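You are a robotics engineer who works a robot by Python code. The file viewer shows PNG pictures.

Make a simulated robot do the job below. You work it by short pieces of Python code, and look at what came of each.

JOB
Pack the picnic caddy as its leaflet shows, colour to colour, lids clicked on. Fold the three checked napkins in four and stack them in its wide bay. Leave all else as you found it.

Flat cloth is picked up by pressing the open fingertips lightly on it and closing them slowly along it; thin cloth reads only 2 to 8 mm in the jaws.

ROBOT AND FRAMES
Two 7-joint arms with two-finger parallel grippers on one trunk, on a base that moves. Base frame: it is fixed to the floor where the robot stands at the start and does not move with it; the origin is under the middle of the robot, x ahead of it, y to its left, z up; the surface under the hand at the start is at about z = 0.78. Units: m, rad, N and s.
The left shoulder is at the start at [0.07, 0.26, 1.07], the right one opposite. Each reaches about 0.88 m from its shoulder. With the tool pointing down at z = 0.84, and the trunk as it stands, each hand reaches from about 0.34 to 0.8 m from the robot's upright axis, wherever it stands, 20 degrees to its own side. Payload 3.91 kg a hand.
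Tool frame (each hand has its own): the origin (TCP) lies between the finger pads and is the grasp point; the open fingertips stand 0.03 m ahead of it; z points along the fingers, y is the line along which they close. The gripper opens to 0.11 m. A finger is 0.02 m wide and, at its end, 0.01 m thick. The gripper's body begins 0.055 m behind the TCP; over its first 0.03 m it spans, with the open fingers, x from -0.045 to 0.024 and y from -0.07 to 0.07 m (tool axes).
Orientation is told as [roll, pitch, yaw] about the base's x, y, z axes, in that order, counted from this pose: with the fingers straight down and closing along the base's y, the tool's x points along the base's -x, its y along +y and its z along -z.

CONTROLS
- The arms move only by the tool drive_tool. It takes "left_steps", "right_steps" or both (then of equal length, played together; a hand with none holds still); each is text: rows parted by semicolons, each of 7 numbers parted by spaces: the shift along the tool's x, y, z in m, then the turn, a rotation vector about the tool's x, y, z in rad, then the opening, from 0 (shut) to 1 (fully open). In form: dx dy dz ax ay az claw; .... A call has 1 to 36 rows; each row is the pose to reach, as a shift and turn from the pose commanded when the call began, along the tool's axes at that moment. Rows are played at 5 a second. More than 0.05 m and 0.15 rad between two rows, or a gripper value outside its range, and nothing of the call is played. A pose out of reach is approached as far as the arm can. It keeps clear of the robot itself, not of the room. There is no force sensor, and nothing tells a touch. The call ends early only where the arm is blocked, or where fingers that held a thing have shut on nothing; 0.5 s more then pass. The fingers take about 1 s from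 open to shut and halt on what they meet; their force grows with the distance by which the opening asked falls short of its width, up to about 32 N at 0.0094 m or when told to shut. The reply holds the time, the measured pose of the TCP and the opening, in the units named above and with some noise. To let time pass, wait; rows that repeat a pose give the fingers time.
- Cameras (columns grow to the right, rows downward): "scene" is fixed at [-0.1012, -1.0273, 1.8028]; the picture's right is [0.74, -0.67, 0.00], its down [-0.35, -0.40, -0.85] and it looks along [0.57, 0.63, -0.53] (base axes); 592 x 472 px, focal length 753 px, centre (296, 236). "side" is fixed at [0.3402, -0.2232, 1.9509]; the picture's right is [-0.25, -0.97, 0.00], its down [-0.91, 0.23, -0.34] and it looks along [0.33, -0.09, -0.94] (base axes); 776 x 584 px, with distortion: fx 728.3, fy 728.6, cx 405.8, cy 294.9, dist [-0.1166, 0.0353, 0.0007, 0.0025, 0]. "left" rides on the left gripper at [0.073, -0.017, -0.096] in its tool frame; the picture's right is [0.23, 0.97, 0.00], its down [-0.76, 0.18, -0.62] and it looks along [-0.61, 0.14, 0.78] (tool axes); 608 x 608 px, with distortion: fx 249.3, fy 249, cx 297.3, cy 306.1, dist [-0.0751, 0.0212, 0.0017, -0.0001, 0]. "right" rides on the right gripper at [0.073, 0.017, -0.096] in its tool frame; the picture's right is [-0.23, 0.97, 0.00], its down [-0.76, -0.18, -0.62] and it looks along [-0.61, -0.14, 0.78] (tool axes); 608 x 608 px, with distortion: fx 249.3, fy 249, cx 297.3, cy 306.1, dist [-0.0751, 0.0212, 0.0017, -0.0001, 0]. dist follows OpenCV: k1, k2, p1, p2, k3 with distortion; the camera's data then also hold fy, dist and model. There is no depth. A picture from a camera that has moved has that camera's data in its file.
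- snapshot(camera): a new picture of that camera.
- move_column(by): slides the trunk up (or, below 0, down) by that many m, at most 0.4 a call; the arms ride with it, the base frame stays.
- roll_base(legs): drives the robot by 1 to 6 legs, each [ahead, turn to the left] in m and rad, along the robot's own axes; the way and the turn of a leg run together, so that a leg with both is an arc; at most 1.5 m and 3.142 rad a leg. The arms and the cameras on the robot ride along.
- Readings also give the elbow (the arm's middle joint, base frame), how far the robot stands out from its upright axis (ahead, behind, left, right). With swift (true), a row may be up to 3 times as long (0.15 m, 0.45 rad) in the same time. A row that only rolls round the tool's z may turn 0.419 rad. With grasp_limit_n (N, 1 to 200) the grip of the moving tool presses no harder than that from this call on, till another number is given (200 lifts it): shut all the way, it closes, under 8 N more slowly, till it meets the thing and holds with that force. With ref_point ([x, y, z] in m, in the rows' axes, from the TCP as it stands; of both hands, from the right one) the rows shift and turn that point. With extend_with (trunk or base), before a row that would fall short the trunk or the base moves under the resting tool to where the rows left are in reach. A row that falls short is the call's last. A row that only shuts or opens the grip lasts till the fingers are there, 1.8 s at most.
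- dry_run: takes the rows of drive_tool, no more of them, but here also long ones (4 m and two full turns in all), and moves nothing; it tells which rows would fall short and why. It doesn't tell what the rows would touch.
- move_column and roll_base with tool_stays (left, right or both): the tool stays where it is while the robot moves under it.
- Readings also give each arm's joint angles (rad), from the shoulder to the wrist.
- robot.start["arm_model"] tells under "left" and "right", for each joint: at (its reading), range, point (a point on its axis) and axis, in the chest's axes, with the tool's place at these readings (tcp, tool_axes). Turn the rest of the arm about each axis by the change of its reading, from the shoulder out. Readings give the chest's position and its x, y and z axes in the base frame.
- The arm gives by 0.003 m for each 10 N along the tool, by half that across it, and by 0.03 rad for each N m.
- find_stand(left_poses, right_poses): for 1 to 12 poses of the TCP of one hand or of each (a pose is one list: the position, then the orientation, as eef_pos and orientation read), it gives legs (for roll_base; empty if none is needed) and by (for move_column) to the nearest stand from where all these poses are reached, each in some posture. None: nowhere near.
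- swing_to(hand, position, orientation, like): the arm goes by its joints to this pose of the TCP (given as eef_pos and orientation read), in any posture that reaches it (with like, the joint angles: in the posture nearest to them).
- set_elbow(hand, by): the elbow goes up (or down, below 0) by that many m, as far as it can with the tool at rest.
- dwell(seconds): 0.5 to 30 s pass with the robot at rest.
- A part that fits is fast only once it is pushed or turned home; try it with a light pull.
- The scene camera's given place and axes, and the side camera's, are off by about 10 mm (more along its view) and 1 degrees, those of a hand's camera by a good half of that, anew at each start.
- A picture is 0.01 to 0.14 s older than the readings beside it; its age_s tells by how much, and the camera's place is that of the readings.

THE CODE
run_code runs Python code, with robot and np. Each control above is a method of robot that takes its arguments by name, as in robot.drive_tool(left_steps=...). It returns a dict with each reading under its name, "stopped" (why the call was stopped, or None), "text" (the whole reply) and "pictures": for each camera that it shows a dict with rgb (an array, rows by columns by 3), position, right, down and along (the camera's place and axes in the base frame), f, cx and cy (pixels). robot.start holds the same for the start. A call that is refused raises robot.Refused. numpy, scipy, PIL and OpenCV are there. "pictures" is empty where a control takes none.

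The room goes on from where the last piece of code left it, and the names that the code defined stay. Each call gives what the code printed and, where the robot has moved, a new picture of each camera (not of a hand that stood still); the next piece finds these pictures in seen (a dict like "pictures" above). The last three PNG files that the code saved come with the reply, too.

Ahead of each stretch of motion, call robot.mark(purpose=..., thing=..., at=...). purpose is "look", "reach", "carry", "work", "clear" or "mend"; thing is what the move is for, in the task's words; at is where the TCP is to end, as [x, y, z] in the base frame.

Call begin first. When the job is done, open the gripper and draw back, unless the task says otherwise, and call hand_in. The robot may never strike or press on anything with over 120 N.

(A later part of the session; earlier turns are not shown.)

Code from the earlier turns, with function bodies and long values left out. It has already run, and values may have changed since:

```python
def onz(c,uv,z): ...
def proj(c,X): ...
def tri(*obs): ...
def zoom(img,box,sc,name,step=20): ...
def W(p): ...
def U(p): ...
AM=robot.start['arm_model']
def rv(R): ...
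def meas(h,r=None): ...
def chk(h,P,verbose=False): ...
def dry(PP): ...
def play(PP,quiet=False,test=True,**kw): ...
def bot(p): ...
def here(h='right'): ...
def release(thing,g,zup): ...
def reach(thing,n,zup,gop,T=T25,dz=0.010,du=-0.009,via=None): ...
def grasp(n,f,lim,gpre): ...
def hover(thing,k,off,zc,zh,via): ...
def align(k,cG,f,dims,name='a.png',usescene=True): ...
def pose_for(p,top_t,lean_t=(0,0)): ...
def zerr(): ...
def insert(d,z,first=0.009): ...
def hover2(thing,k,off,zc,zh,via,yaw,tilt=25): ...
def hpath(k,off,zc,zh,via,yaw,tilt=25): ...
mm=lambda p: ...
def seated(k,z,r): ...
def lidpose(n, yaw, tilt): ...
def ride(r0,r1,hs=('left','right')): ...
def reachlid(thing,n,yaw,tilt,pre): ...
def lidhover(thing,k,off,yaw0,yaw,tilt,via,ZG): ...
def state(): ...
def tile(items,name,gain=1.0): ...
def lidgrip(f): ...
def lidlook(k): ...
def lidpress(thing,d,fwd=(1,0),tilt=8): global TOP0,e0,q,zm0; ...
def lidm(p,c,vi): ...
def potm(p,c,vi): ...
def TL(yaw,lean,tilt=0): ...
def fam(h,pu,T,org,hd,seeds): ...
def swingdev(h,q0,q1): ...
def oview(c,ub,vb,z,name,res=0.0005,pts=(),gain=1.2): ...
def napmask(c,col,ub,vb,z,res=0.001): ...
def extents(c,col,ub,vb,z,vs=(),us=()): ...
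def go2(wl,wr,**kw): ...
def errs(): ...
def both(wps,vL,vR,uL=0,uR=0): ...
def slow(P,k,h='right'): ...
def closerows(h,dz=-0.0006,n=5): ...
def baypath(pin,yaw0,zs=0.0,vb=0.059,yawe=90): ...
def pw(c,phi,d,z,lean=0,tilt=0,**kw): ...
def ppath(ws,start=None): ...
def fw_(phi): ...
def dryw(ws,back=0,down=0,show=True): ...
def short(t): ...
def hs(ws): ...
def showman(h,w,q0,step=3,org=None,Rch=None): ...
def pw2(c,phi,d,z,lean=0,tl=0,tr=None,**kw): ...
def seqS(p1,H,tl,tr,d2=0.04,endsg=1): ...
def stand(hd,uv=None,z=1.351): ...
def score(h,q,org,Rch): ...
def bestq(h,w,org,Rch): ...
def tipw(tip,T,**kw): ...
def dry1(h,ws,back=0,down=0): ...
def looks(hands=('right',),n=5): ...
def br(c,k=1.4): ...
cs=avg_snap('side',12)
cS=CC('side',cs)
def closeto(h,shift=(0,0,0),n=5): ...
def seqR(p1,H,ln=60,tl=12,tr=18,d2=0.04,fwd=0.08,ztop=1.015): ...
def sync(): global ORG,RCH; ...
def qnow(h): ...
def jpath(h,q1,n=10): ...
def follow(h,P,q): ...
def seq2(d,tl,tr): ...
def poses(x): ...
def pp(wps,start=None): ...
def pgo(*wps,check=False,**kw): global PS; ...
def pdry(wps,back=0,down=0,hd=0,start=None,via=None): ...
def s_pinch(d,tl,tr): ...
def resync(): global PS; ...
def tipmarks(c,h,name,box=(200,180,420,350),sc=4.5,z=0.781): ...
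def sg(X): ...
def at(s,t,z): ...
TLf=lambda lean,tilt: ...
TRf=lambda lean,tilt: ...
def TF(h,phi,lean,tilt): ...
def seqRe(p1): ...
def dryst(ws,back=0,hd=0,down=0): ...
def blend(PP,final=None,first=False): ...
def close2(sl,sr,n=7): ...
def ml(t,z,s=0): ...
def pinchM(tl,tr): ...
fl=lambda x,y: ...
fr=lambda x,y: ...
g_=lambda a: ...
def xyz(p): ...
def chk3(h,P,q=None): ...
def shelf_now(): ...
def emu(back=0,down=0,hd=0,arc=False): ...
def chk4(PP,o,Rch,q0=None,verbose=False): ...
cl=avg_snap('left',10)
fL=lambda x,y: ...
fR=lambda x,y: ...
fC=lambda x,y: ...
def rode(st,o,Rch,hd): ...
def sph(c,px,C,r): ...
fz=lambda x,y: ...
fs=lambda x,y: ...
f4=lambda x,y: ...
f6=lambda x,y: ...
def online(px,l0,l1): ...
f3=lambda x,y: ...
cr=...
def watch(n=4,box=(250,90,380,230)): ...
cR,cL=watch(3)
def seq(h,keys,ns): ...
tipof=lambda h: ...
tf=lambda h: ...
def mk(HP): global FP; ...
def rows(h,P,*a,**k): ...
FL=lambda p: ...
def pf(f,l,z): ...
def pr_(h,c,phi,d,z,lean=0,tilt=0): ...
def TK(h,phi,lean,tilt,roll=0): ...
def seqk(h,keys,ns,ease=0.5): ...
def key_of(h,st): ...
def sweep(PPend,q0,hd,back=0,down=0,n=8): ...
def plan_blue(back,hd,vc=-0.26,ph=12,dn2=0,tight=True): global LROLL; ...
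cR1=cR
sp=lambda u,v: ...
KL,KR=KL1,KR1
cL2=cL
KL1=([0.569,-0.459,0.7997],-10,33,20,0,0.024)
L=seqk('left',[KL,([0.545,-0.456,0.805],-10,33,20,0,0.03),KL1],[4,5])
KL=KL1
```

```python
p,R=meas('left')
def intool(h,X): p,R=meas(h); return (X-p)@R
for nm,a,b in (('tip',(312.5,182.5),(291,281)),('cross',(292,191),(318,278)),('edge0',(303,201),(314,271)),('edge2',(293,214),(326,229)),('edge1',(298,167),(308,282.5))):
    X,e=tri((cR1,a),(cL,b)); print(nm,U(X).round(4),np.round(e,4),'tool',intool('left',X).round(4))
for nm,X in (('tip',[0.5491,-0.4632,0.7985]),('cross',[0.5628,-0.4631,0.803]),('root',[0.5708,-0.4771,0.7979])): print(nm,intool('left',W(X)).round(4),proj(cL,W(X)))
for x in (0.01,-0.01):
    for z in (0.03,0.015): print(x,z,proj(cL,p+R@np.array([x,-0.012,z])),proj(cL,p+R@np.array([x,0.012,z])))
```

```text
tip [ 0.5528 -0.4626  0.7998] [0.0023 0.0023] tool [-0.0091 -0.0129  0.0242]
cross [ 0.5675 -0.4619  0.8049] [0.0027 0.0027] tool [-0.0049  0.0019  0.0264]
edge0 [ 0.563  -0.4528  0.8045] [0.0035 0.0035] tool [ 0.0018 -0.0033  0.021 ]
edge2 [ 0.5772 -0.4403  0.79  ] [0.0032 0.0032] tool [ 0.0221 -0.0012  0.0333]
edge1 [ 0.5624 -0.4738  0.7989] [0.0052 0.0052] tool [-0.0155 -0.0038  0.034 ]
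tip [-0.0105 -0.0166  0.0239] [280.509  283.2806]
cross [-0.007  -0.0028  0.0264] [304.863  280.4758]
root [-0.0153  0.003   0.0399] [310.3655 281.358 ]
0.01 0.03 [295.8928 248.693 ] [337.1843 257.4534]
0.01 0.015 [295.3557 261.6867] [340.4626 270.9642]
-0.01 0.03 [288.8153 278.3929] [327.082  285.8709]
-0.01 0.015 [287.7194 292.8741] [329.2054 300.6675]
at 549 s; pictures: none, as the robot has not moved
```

```python
robot.mark(purpose='work',thing='blue napkin: pinch corner',at=list(W([0.563,-0.45,0.821])))
KLa=([0.5745,-0.4622,0.7982],-10,33,20,0,0.018); KL1=([0.577,-0.463,0.7977],-10,33,20,0,0.0)
L=seqk('left',[KL,KLa,KL1],[3,4],ease=0); L+= [L[-1]]*2
r=play({'left':L},test=False); sync(); KL=KL1
looks(('left','right'),4)
zoom(cl['rgb'],(230,190,410,340),6,'/tmp/zl.png',step=10)
```

```text
t 551.7 stopped None chest [ 0.085  -0.0738  1.1621] base [0.0574, -0.097, -0.632]
  left uvz [ 0.5632 -0.4506  0.8218] yaw/tilt/roll [-111.07   16.5    34.49] gap 0.0015 q [1.429, -0.398, -1.866, 1.03, -0.902, -0.532, 1.375] elb [ 0.4946 -0.1146  1.106 ] ('err', array([-0.0004, -0.0004,  0.0005]))
["left joints allow a turn about the tool's z of: [4.363, -2.793]"]
at 552 s; pictures: scene, left, side, zl.png
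```

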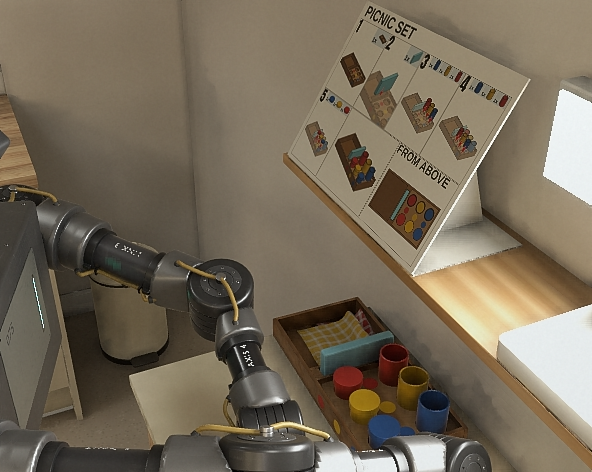

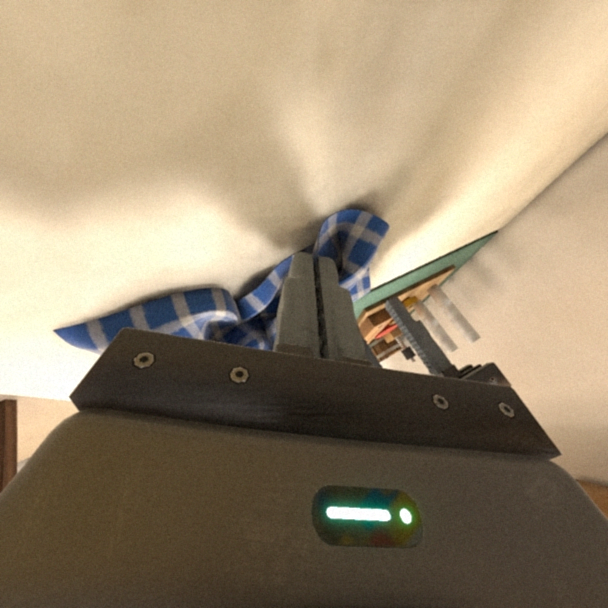

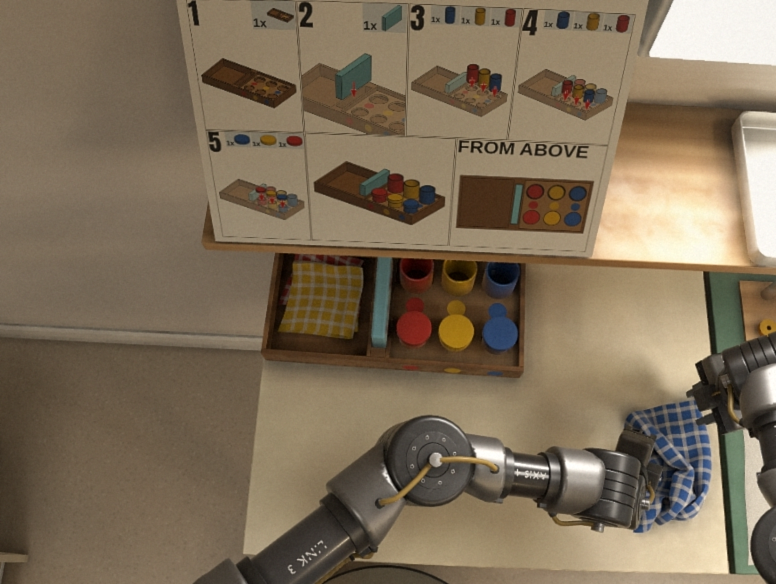

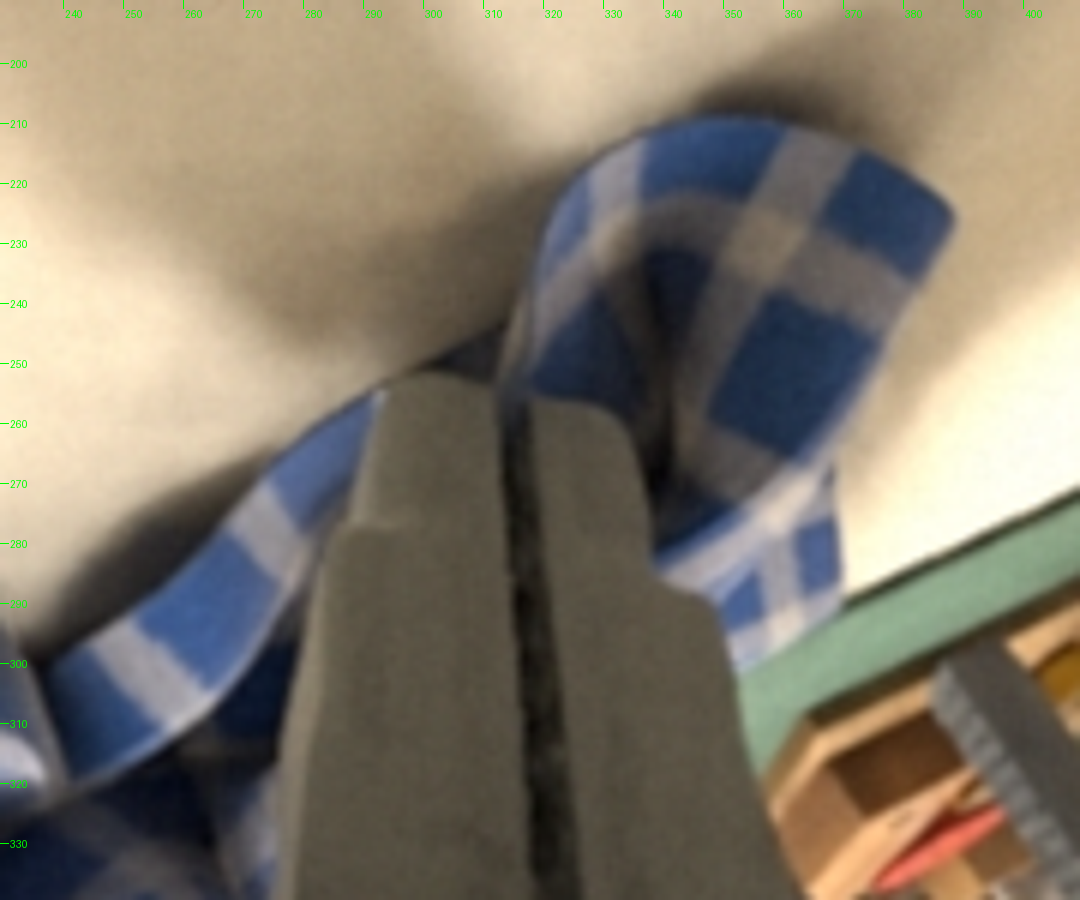

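```python
KL1=([0.578,-0.392,0.845],-48,20,20,0,0.0); KR1=([0.452,-0.462,0.83],-98,0,6,0,0.032)
L=seqk('left',[KL,([0.575,-0.445,0.825],-20,29,20,0,0),KL1],[4,6]); L+=[L[-1]]*10
R=seqk('right',[KR,([0.60,-0.575,0.855],-5,0,3,0,0.033),([0.50,-0.555,0.865],-55,0,5,0,0.033),KR1],[5,7,8])
chk('left',L); chk('right',R)
def boxpts(p,R,g):
    P=[(x,y,z) for x in (-0.045,0.024) for y in (-0.07,0,0.07) for z in (-0.055,-0.085,-0.11)]+[(0,s*(g*0.055+0.005),z) for s in (-1,1) for z in (0.03,0,-0.03)]+[(0.08,0,-0.1)]+[(0.045*np.cos(a),0.045*np.sin(a),z) for a in np.arange(0,6.28,0.785) for z in (-0.14,-0.2,-0.26,-0.32)]
    return p+np.array(P)@R.T
def handgap(L,R): return [round(float(np.linalg.norm(boxpts(*a)[:,None]-boxpts(*b)[None],axis=2).min()),3) for a,b in zip(L,R)]
print(handgap(L,R)); print(dry({'left':L,'right':R}))
```

```text
rows 20 bad [] margin 0.05 shelf 0.077 elbow z 1.05
rows 20 bad [] margin 0.21 shelf 0.047 elbow z 1.18
[0.061, 0.064, 0.067, 0.073, 0.08, 0.088, 0.095, 0.101, 0.108, 0.113, 0.113, 0.11, 0.102, 0.092, 0.083, 0.075, 0.068, 0.063, 0.059, 0.056]
dry(20): every row is in reach
True
at 552 s; pictures: scene, side
```

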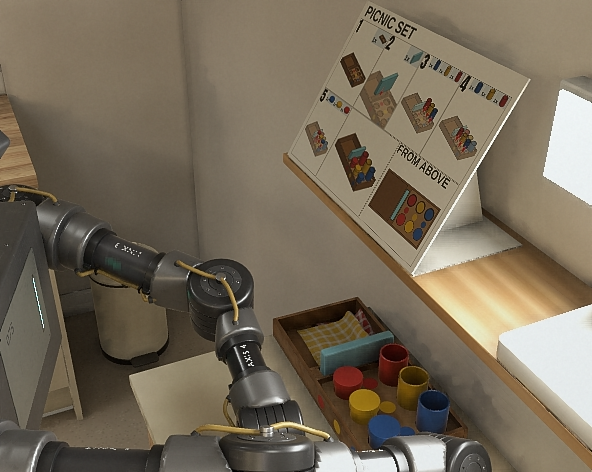

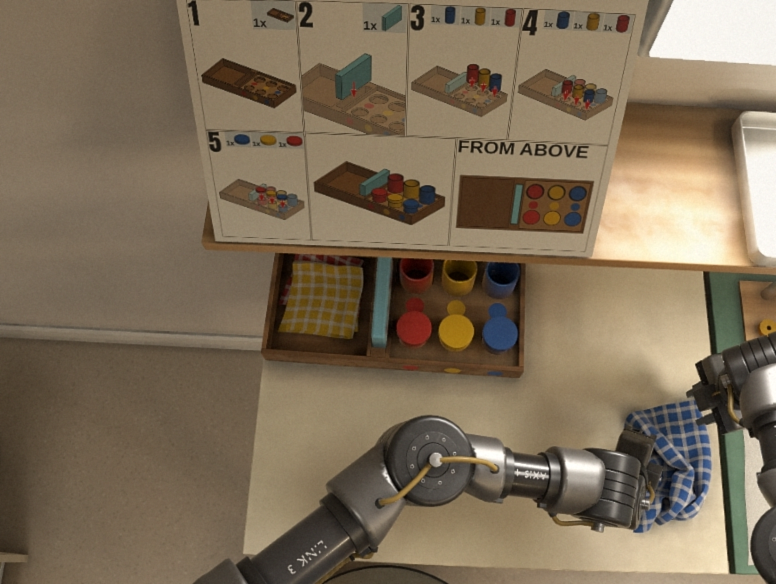

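```python
robot.mark(purpose='reach',thing='blue napkin: near corner',at=list(W([0.449,-0.462,0.86])))
r=play({'left':L,'right':R},test=False); sync(); KL,KR=KL1,KR1
looks(('left','right'),5); cR3=cR; cL3=cL
zoom(cl['rgb'],(180,130,480,380),3.4,'/tmp/zl.png')
zoom(g_(cr['rgb']).astype(np.uint8),(150,170,450,390),3.6,'/tmp/zr.png')
oview(dict(cS,rgb=g_(cs['rgb'])),(0.40,0.70),(-0.62,-0.32),0.785,'/tmp/o.png',res=0.0004,gain=1)
```

```text
Traceback (most recent call last):
  File "code256", line 2, in <module>
    r=play({'left':L,'right':R},test=False); sync(); KL,KR=KL1,KR1
  File "code25", line 7, in play
    r=robot.drive_tool(**{h+'_steps':rows(h,P[a:b]) for h,P in PP.items()},**kw)
Refused: row 8 steps farther than a row can; nothing moved
at 552 s; pictures: scene, side
```

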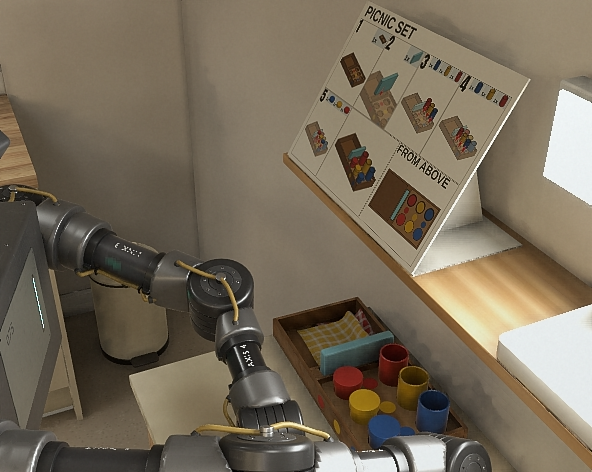

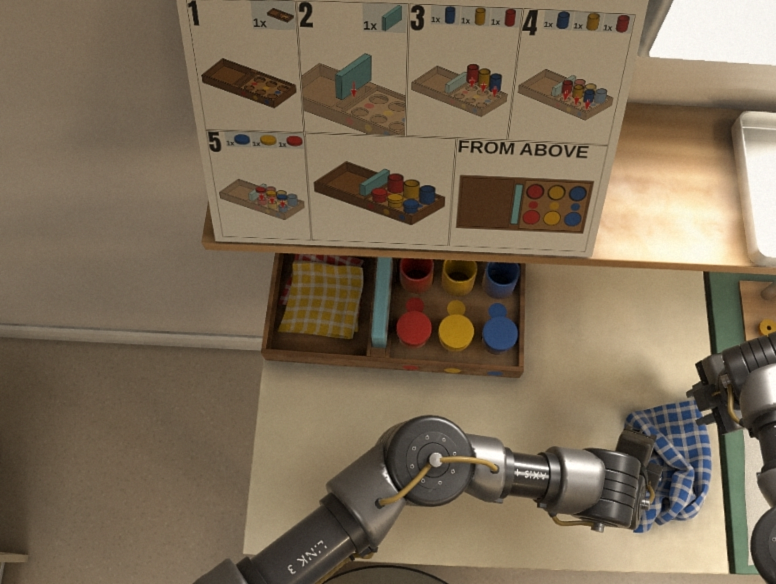

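```python
L=seqk('left',[KL,([0.575,-0.445,0.825],-20,29,20,0,0),KL1],[5,7]); L+=[L[-1]]*10
R=seqk('right',[KR,([0.60,-0.575,0.855],-5,0,3,0,0.033),([0.50,-0.555,0.865],-55,0,5,0,0.033),KR1],[5,9,8],ease=0.3)
print(max(np.linalg.norm(rv(b[1]@a[1].T)) for a,b in zip(R[:-1],R[1:])),min(handgap(L,R)))
r=play({'left':L,'right':R},test=False); sync(); KL,KR=KL1,KR1
looks(('left','right'),5); cR3=cR; cL3=cL
zoom(cl['rgb'],(180,130,480,380),3.4,'/tmp/zl.png')
zoom(g_(cr['rgb']).astype(np.uint8),(150,170,450,390),3.6,'/tmp/zr.png')
oview(dict(cS,rgb=g_(cs['rgb'])),(0.40,0.70),(-0.62,-0.32),0.785,'/tmp/o.png',res=0.0004,gain=1)
```

```text
0.13103240336542205 0.056
t 556.5 stopped None chest [ 0.0852 -0.0735  1.1609] base [0.0574, -0.097, -0.632]
  left uvz [ 0.5794 -0.3783  0.8713] yaw/tilt/roll [-144.87   18.79   21.03] gap 0.0015 q [1.592, -0.098, -1.836, 1.243, -0.834, 0.089, 0.815] elb [ 0.567  -0.0251  1.161 ] ('err', array([ 0.0002, -0.0003, -0.0002]))
  right uvz [ 0.4488 -0.4613  0.8599] yaw/tilt/roll [-7.88  5.9  -0.23] gap 0.0316 q [1.703, 0.686, -1.92, 2.098, -1.257, -0.14, 2.78] elb [ 0.2999 -0.6442  1.192 ] ('err', array([-0.0001,  0.0002,  0.0001]))
["left joints allow a turn about the tool's z of: [4.363, -2.618]", "right joints allow a turn about the tool's z of: [0.175, -5.76]"]
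at 557 s; pictures: scene, right, left, side, zl.png, zr.png, o.png
```

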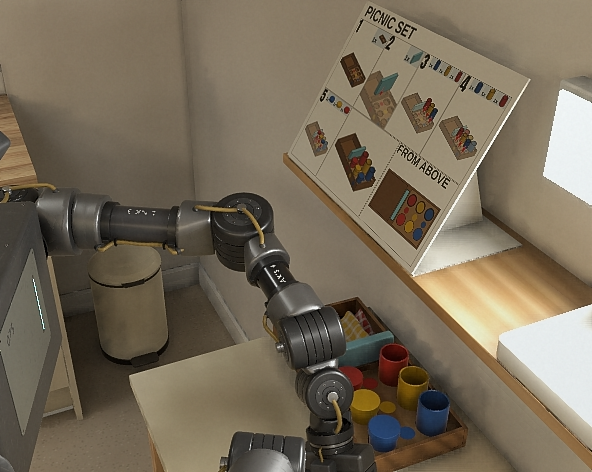

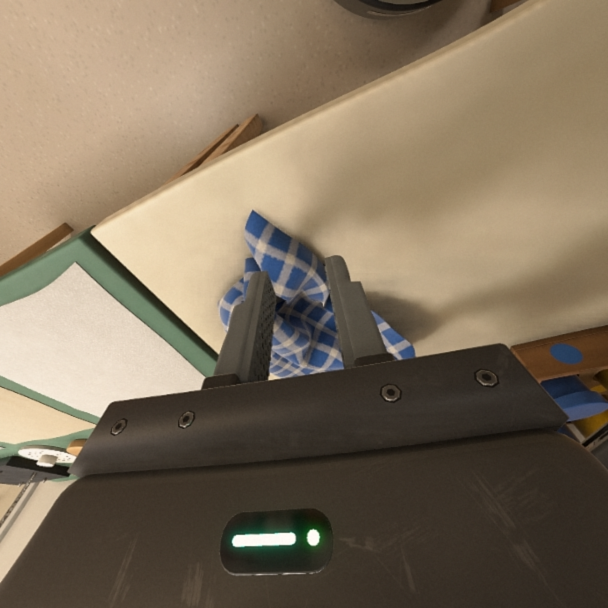

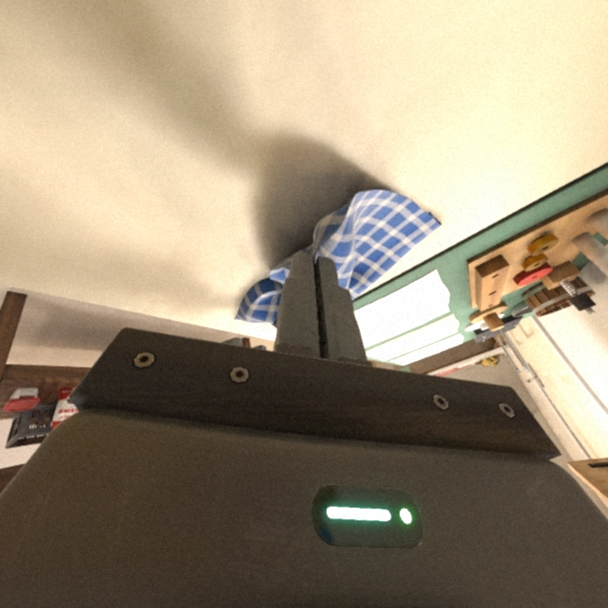

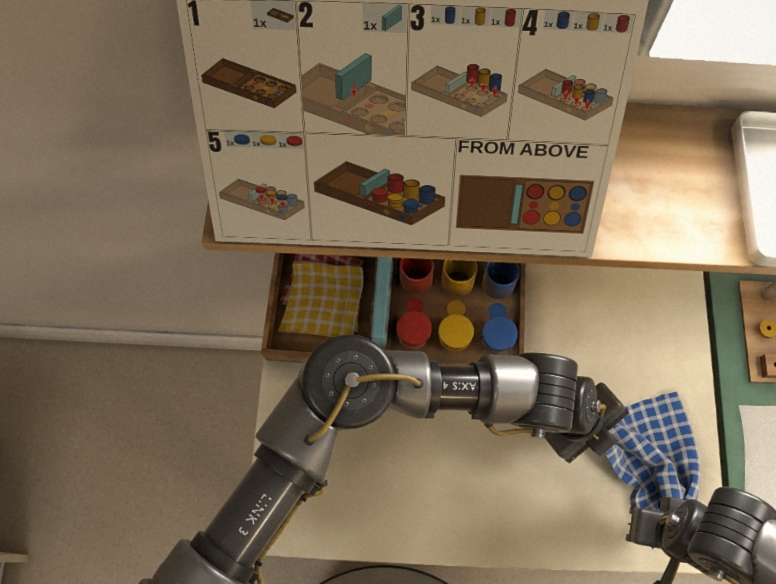

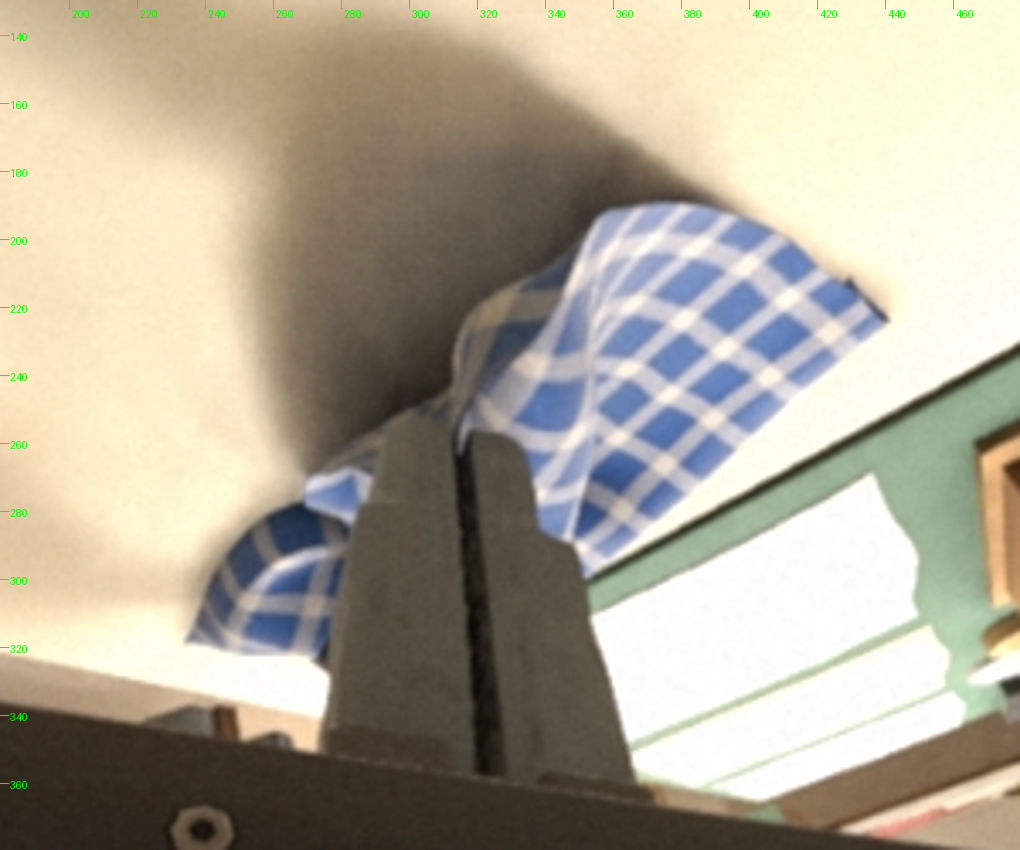

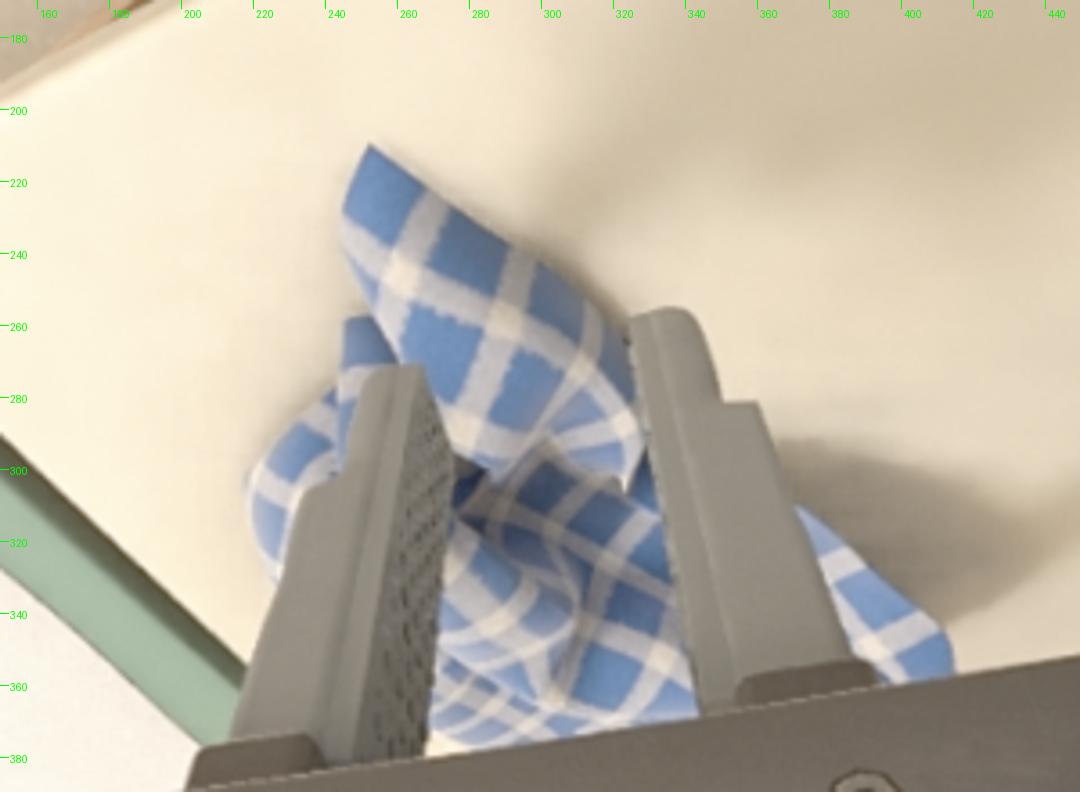

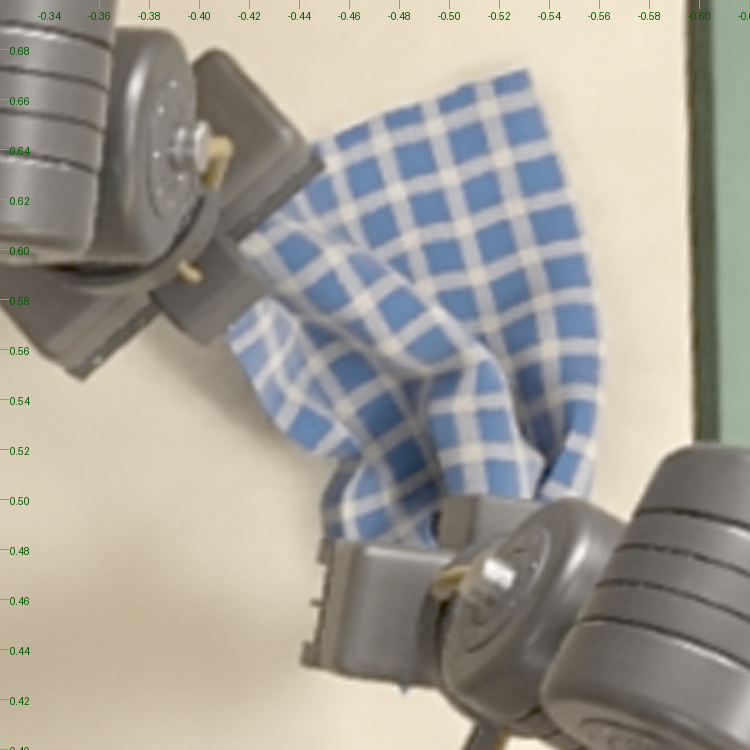

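```python
X,e=tri((cR,(252,209.5)),(cL,(234,318))); print('C3',U(X).round(4),e)
for nm,px,z in (('C3',(252,209.5),0.781),('e1',(271,224),0.782),('e2',(295,239),0.783),('e3',(315,254),0.784),('s1',(245,230),0.79),('x1',(261,245),0.795),('x2',(291,259),0.80),('far',(260,270),0.79),('C4',(246,258),0.79)): print(nm,U(onz(cR,px,z)).round(4))
zoom(cl['rgb'],(220,250,310,340),10,'/tmp/zl.png',step=10)
oview(dict(cR,rgb=g_(cr['rgb'])),(0.40,0.54),(-0.56,-0.40),0.783,'/tmp/or.png',res=0.0002,gain=1)
```

```text
C3 [ 0.4216 -0.4818  0.7801] [0.0005, 0.0005]
C3 [ 0.4216 -0.482   0.781 ]
e1 [ 0.4356 -0.4744  0.782 ]
e2 [ 0.4523 -0.463   0.783 ]
e3 [ 0.4692 -0.4534  0.784 ]
s1 [ 0.4295 -0.4904  0.79  ]
x1 [ 0.4415 -0.4839  0.795 ]
x2 [ 0.4567 -0.4681  0.8   ]
far [ 0.4631 -0.4961  0.79  ]
C4 [ 0.4495 -0.5006  0.79  ]
at 557 s; pictures: zl.png, or.png
```

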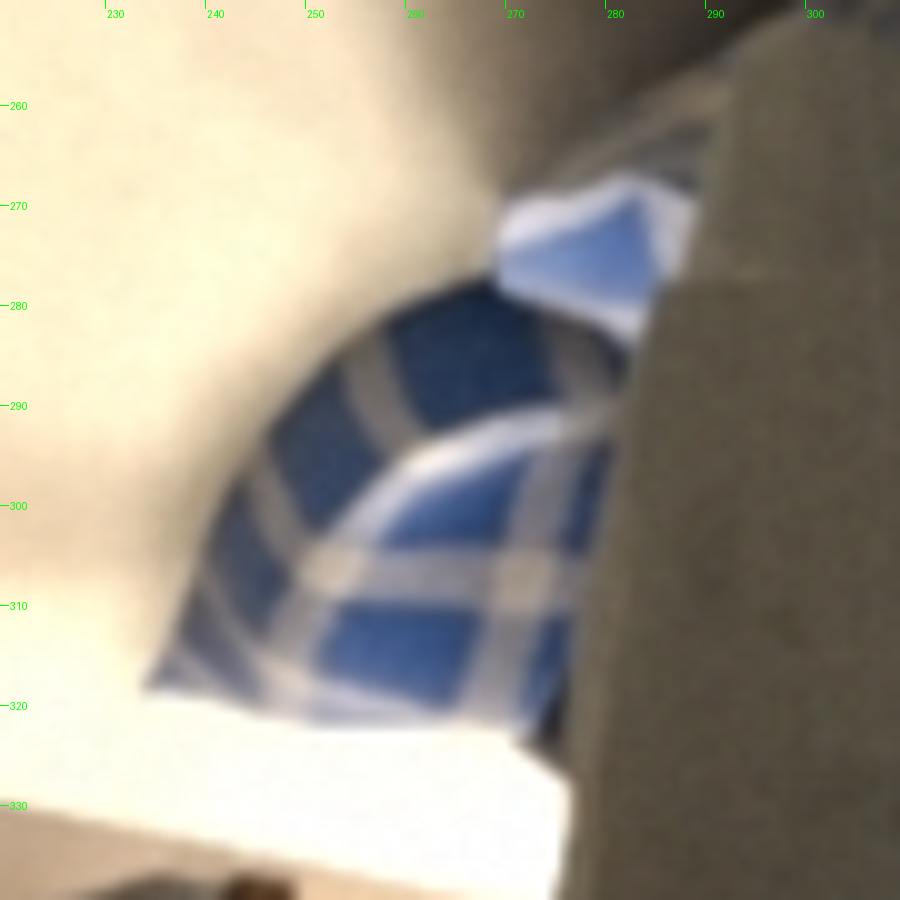

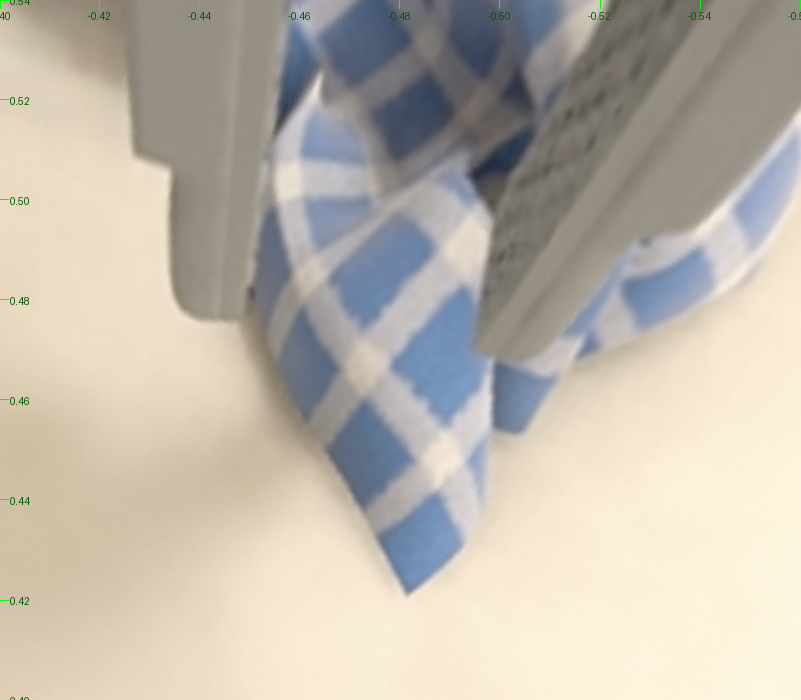

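```python
KR1=([0.4326,-0.4858,0.7815],-66,0,8,0,0.029)
R=seqk('right',[KR,([0.433,-0.4855,0.806],-67,0,8,0,0.029),KR1],[6,4],ease=0.3); chk('right',R)
robot.mark(purpose='reach',thing='blue napkin: near corner',at=list(W([0.429,-0.487,0.811])))
r=play({'right':R}); sync(); KR=KR1
looks(('left','right'),4)
zoom(g_(cr['rgb']).astype(np.uint8),(210,210,390,360),6,'/tmp/zr.png',step=10)
```

```text
rows 10 bad [] margin 0.32 shelf 0.232 elbow z 1.17
dry(10): every row is in reach
t 558.9 stopped None chest [ 0.085  -0.0739  1.1611] base [0.0574, -0.097, -0.632]
  right uvz [ 0.4287 -0.4878  0.8111] yaw/tilt/roll [23.69  8.02  0.11] gap 0.0287 q [1.611, 0.819, -1.984, 2.066, -1.089, -0.218, 2.035] elb [ 0.2588 -0.6727  1.16  ] ('err', array([-0.0001, -0.0003, -0.0001]))
["right joints allow a turn about the tool's z of: [0.873, -5.061]"]
at 559 s; pictures: scene, right, side, zr.png
```

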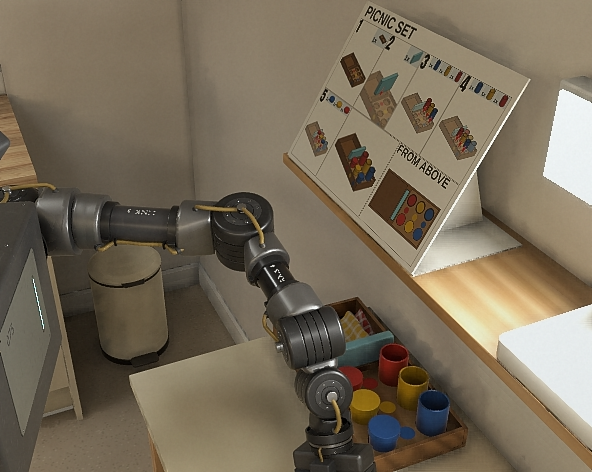

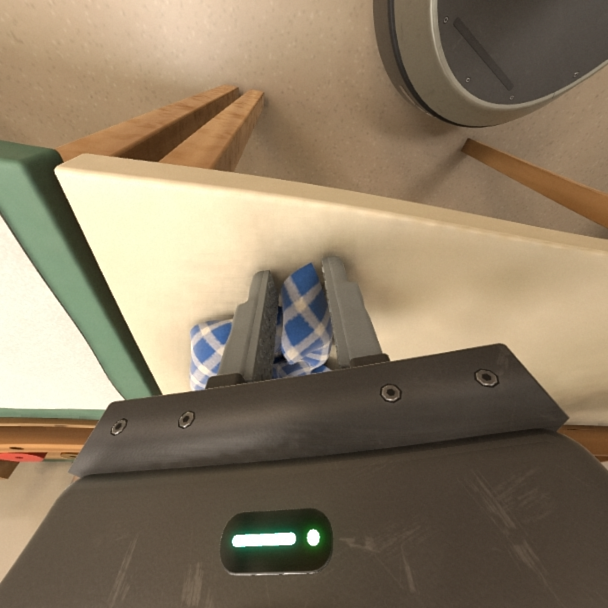

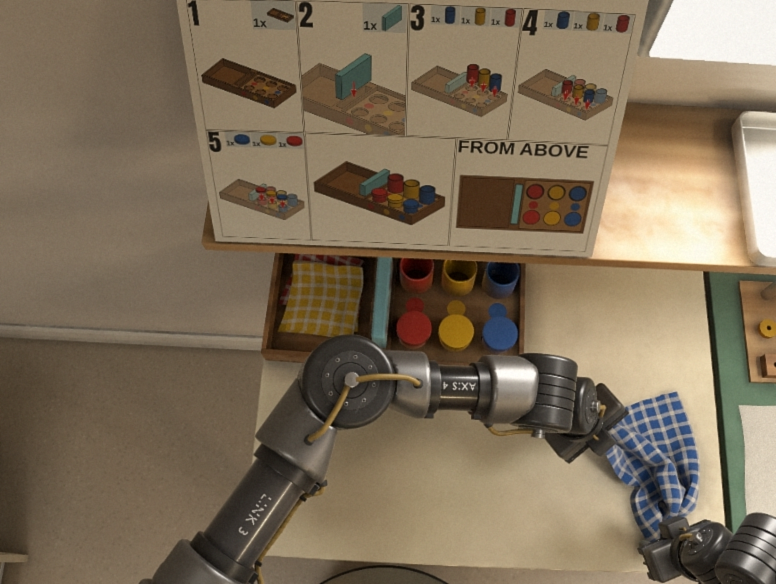

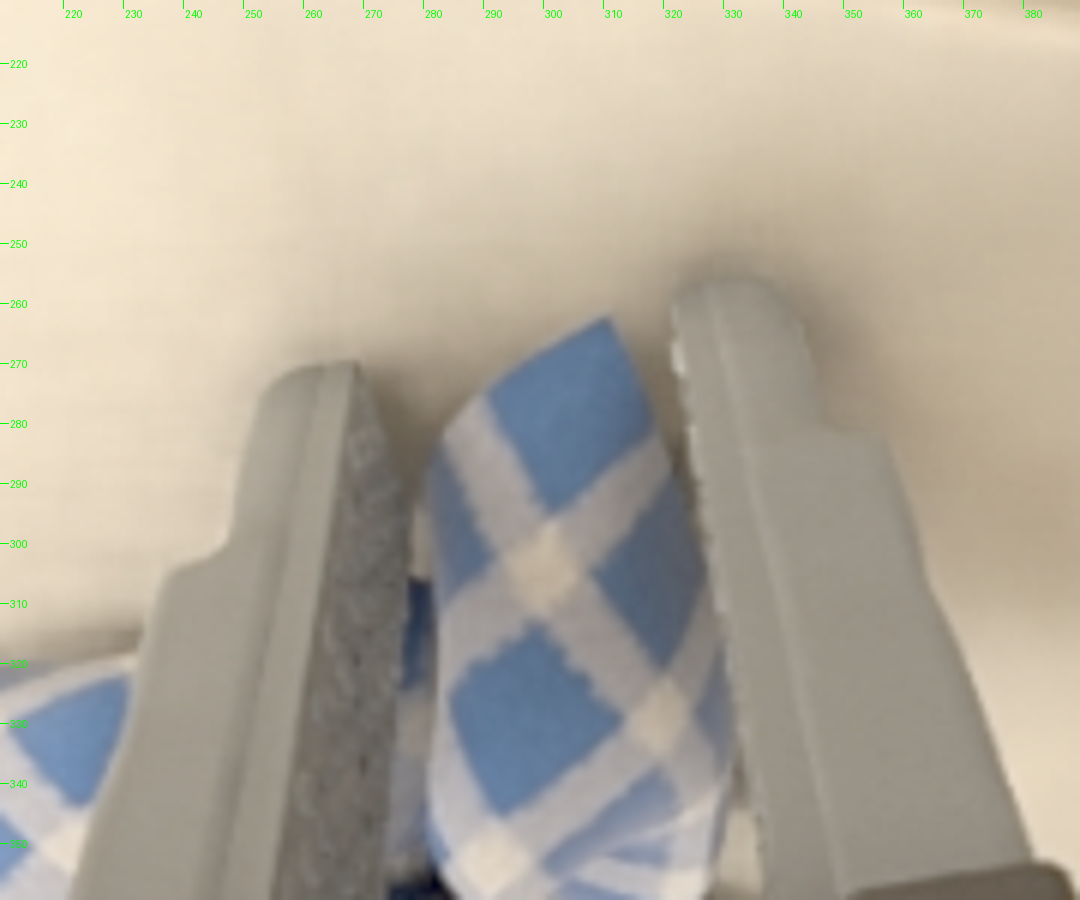

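```python
robot.mark(purpose='work',thing='blue napkin: pinch corner',at=list(W([0.43,-0.487,0.811])))
KR1=([0.4338,-0.4853,0.7813],-66,0,8,0,0.0)
R=seqk('right',[KR,KR1],[6],ease=0); R+=[R[-1]]*2
r=play({'right':R},test=False); sync(); KR=KR1
looks(('left','right'),4)
zoom(g_(cr['rgb']).astype(np.uint8),(210,210,390,360),6,'/tmp/zr.png',step=10)
print(np.linalg.norm(tipof('left')-tipof('right')),tipof('left'),tipof('right'))
```

```text
t 567.6 stopped None chest [ 0.0849 -0.0738  1.1611] base [0.0574, -0.097, -0.632]
  right uvz [ 0.4297 -0.4871  0.811 ] yaw/tilt/roll [23.69  8.02  0.17] gap 0.002 q [1.609, 0.817, -1.983, 2.063, -1.089, -0.215, 2.033] elb [ 0.2598 -0.6724  1.1599] ('err', array([-0.0003, -0.0001, -0.    ]))
["right joints allow a turn about the tool's z of: [0.873, -5.061]"]
0.18318356913216852 [ 0.578 -0.392  0.845] [ 0.4338 -0.4853  0.7813]
at 568 s; pictures: scene, right, side, zr.png
```

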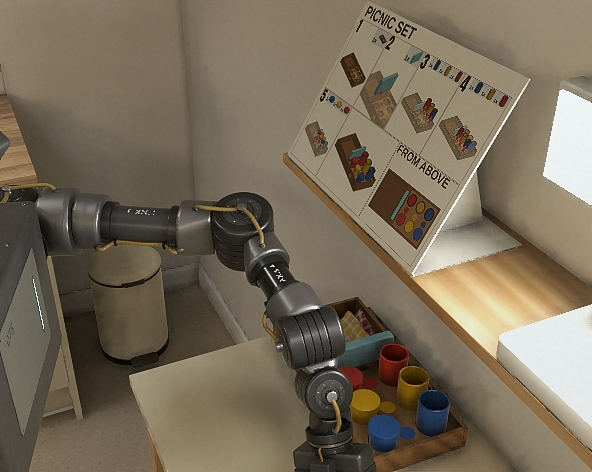

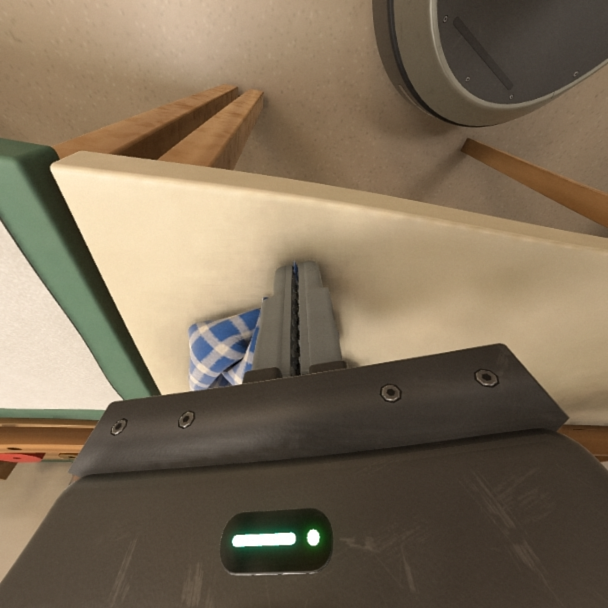

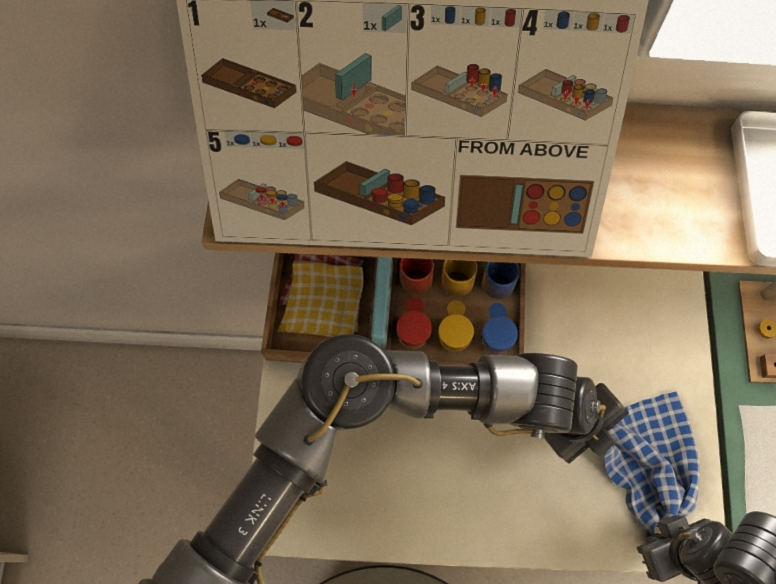

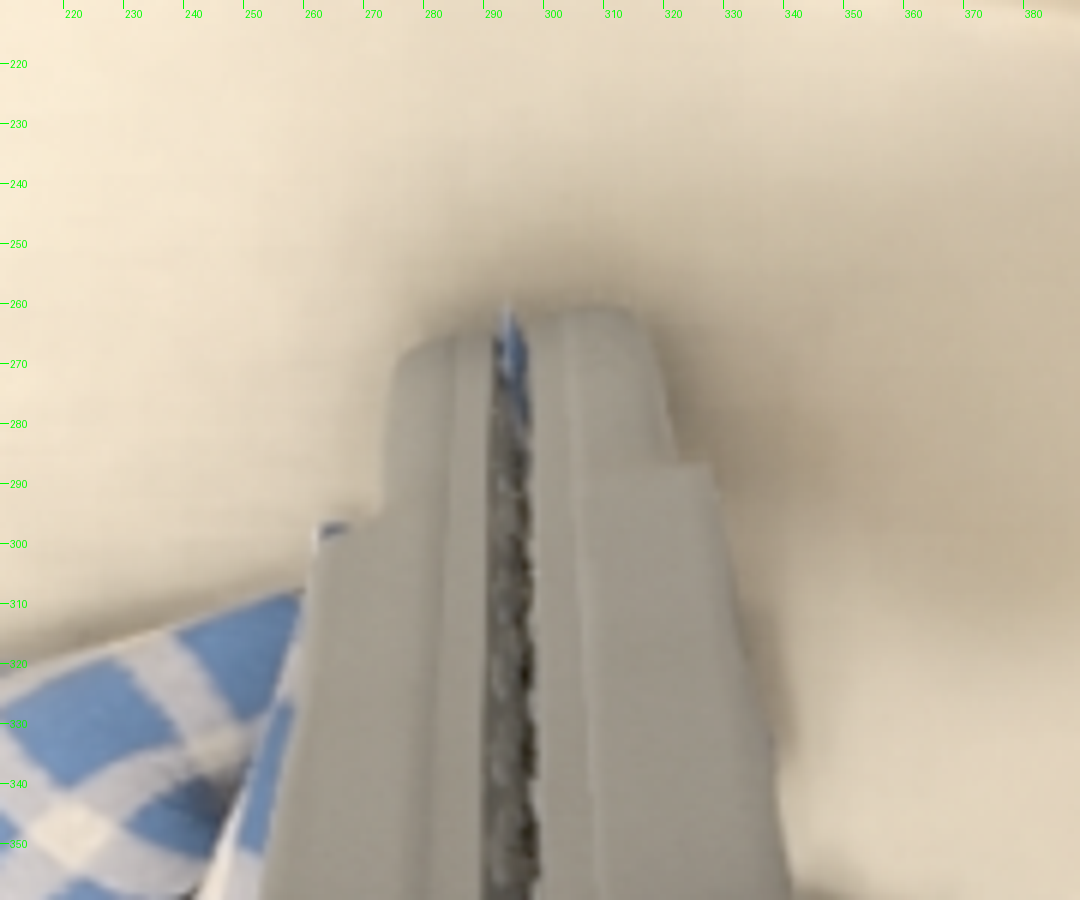

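```python
LROLL=0
s1=dict(u=0.505,v=-0.425,phi=-48,d=0.092,z=0.90,lean=15,tl=20,tr=8,g=0)
s2=dict(u=0.53,v=-0.375,phi=-25,d=0.098,z=0.99,lean=27,tl=20,tr=6,g=0)
s3=dict(u=0.585,v=-0.30,phi=3,d=0.101,z=1.05,lean=36,tl=20,tr=4,g=0)
L=seqk('left',[KL]+[key_of('left',s) for s in (s1,s2,s3)],[6,7,8],ease=0.6); R=seqk('right',[KR]+[key_of('right',s) for s in (s1,s2,s3)],[6,7,8],ease=0.6)
chk('left',L); chk('right',R)
print([round(float(np.linalg.norm((a[0]+0.03*a[1][:,2])-(b[0]+0.03*b[1][:,2]))),3) for a,b in zip(L,R)])
print(max(np.linalg.norm(rv(b[1]@a[1].T)) for P in (L,R) for a,b in zip(P[:-1],P[1:])),max(np.linalg.norm(b[0]-a[0]) for P in (L,R) for a,b in zip(P[:-1],P[1:])))
robot.mark(purpose='work',thing='blue napkin: spread',at=list(W([0.567,-0.30,1.074])))
r=play({'left':L,'right':R}); sync(); PS=dict(s3); print(shelf_now())
looks(('left','right'),4)
zoom(cl['rgb'],(130,100,480,380),3,'/tmp/zl.png')
zoom(g_(cr['rgb']).astype(np.uint8),(130,100,480,380),3,'/tmp/zr.png')
```

```text
rows 21 bad [] margin 0.30 shelf 0.056 elbow z 1.16
rows 21 bad [] margin 0.13 shelf 0.168 elbow z 1.17
[0.181, 0.18, 0.178, 0.177, 0.177, 0.179, 0.182, 0.186, 0.189, 0.191, 0.193, 0.196, 0.198, 0.199, 0.2, 0.2, 0.2, 0.201, 0.201, 0.202, 0.202]
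0.13632307234619037 0.029690002712363477
dry(21): every row is in reach
t 572.3 stopped None chest [ 0.0848 -0.0738  1.1601] base [0.0574, -0.097, -0.632]
  left uvz [ 0.5619 -0.1895  1.0734] yaw/tilt/roll [-98.98  16.1   37.82] gap 0.0015 q [2.272, 0.084, -1.887, 2.217, -1.206, -0.246, 2.381] elb [0.5142 0.0637 1.398 ] ('err', array([-0.0008,  0.0003,  0.0006]))
  right uvz [ 0.5726 -0.404   1.0748] yaw/tilt/roll [ 95.43   3.32 -36.1 ] gap 0.002 q [2.094, 0.63, -1.834, 2.058, -1.051, -0.122, 1.065] elb [ 0.281  -0.6189  1.315 ] ('err', array([-0.0002, -0.0001,  0.0006]))
["left joints allow a turn about the tool's z of: [5.411, -0.524]", "right joints allow a turn about the tool's z of: [1.92, -4.014]"]
{'left': 0.128, 'right': 0.168}
at 573 s; pictures: scene, right, left, side, zl.png, zr.png
```

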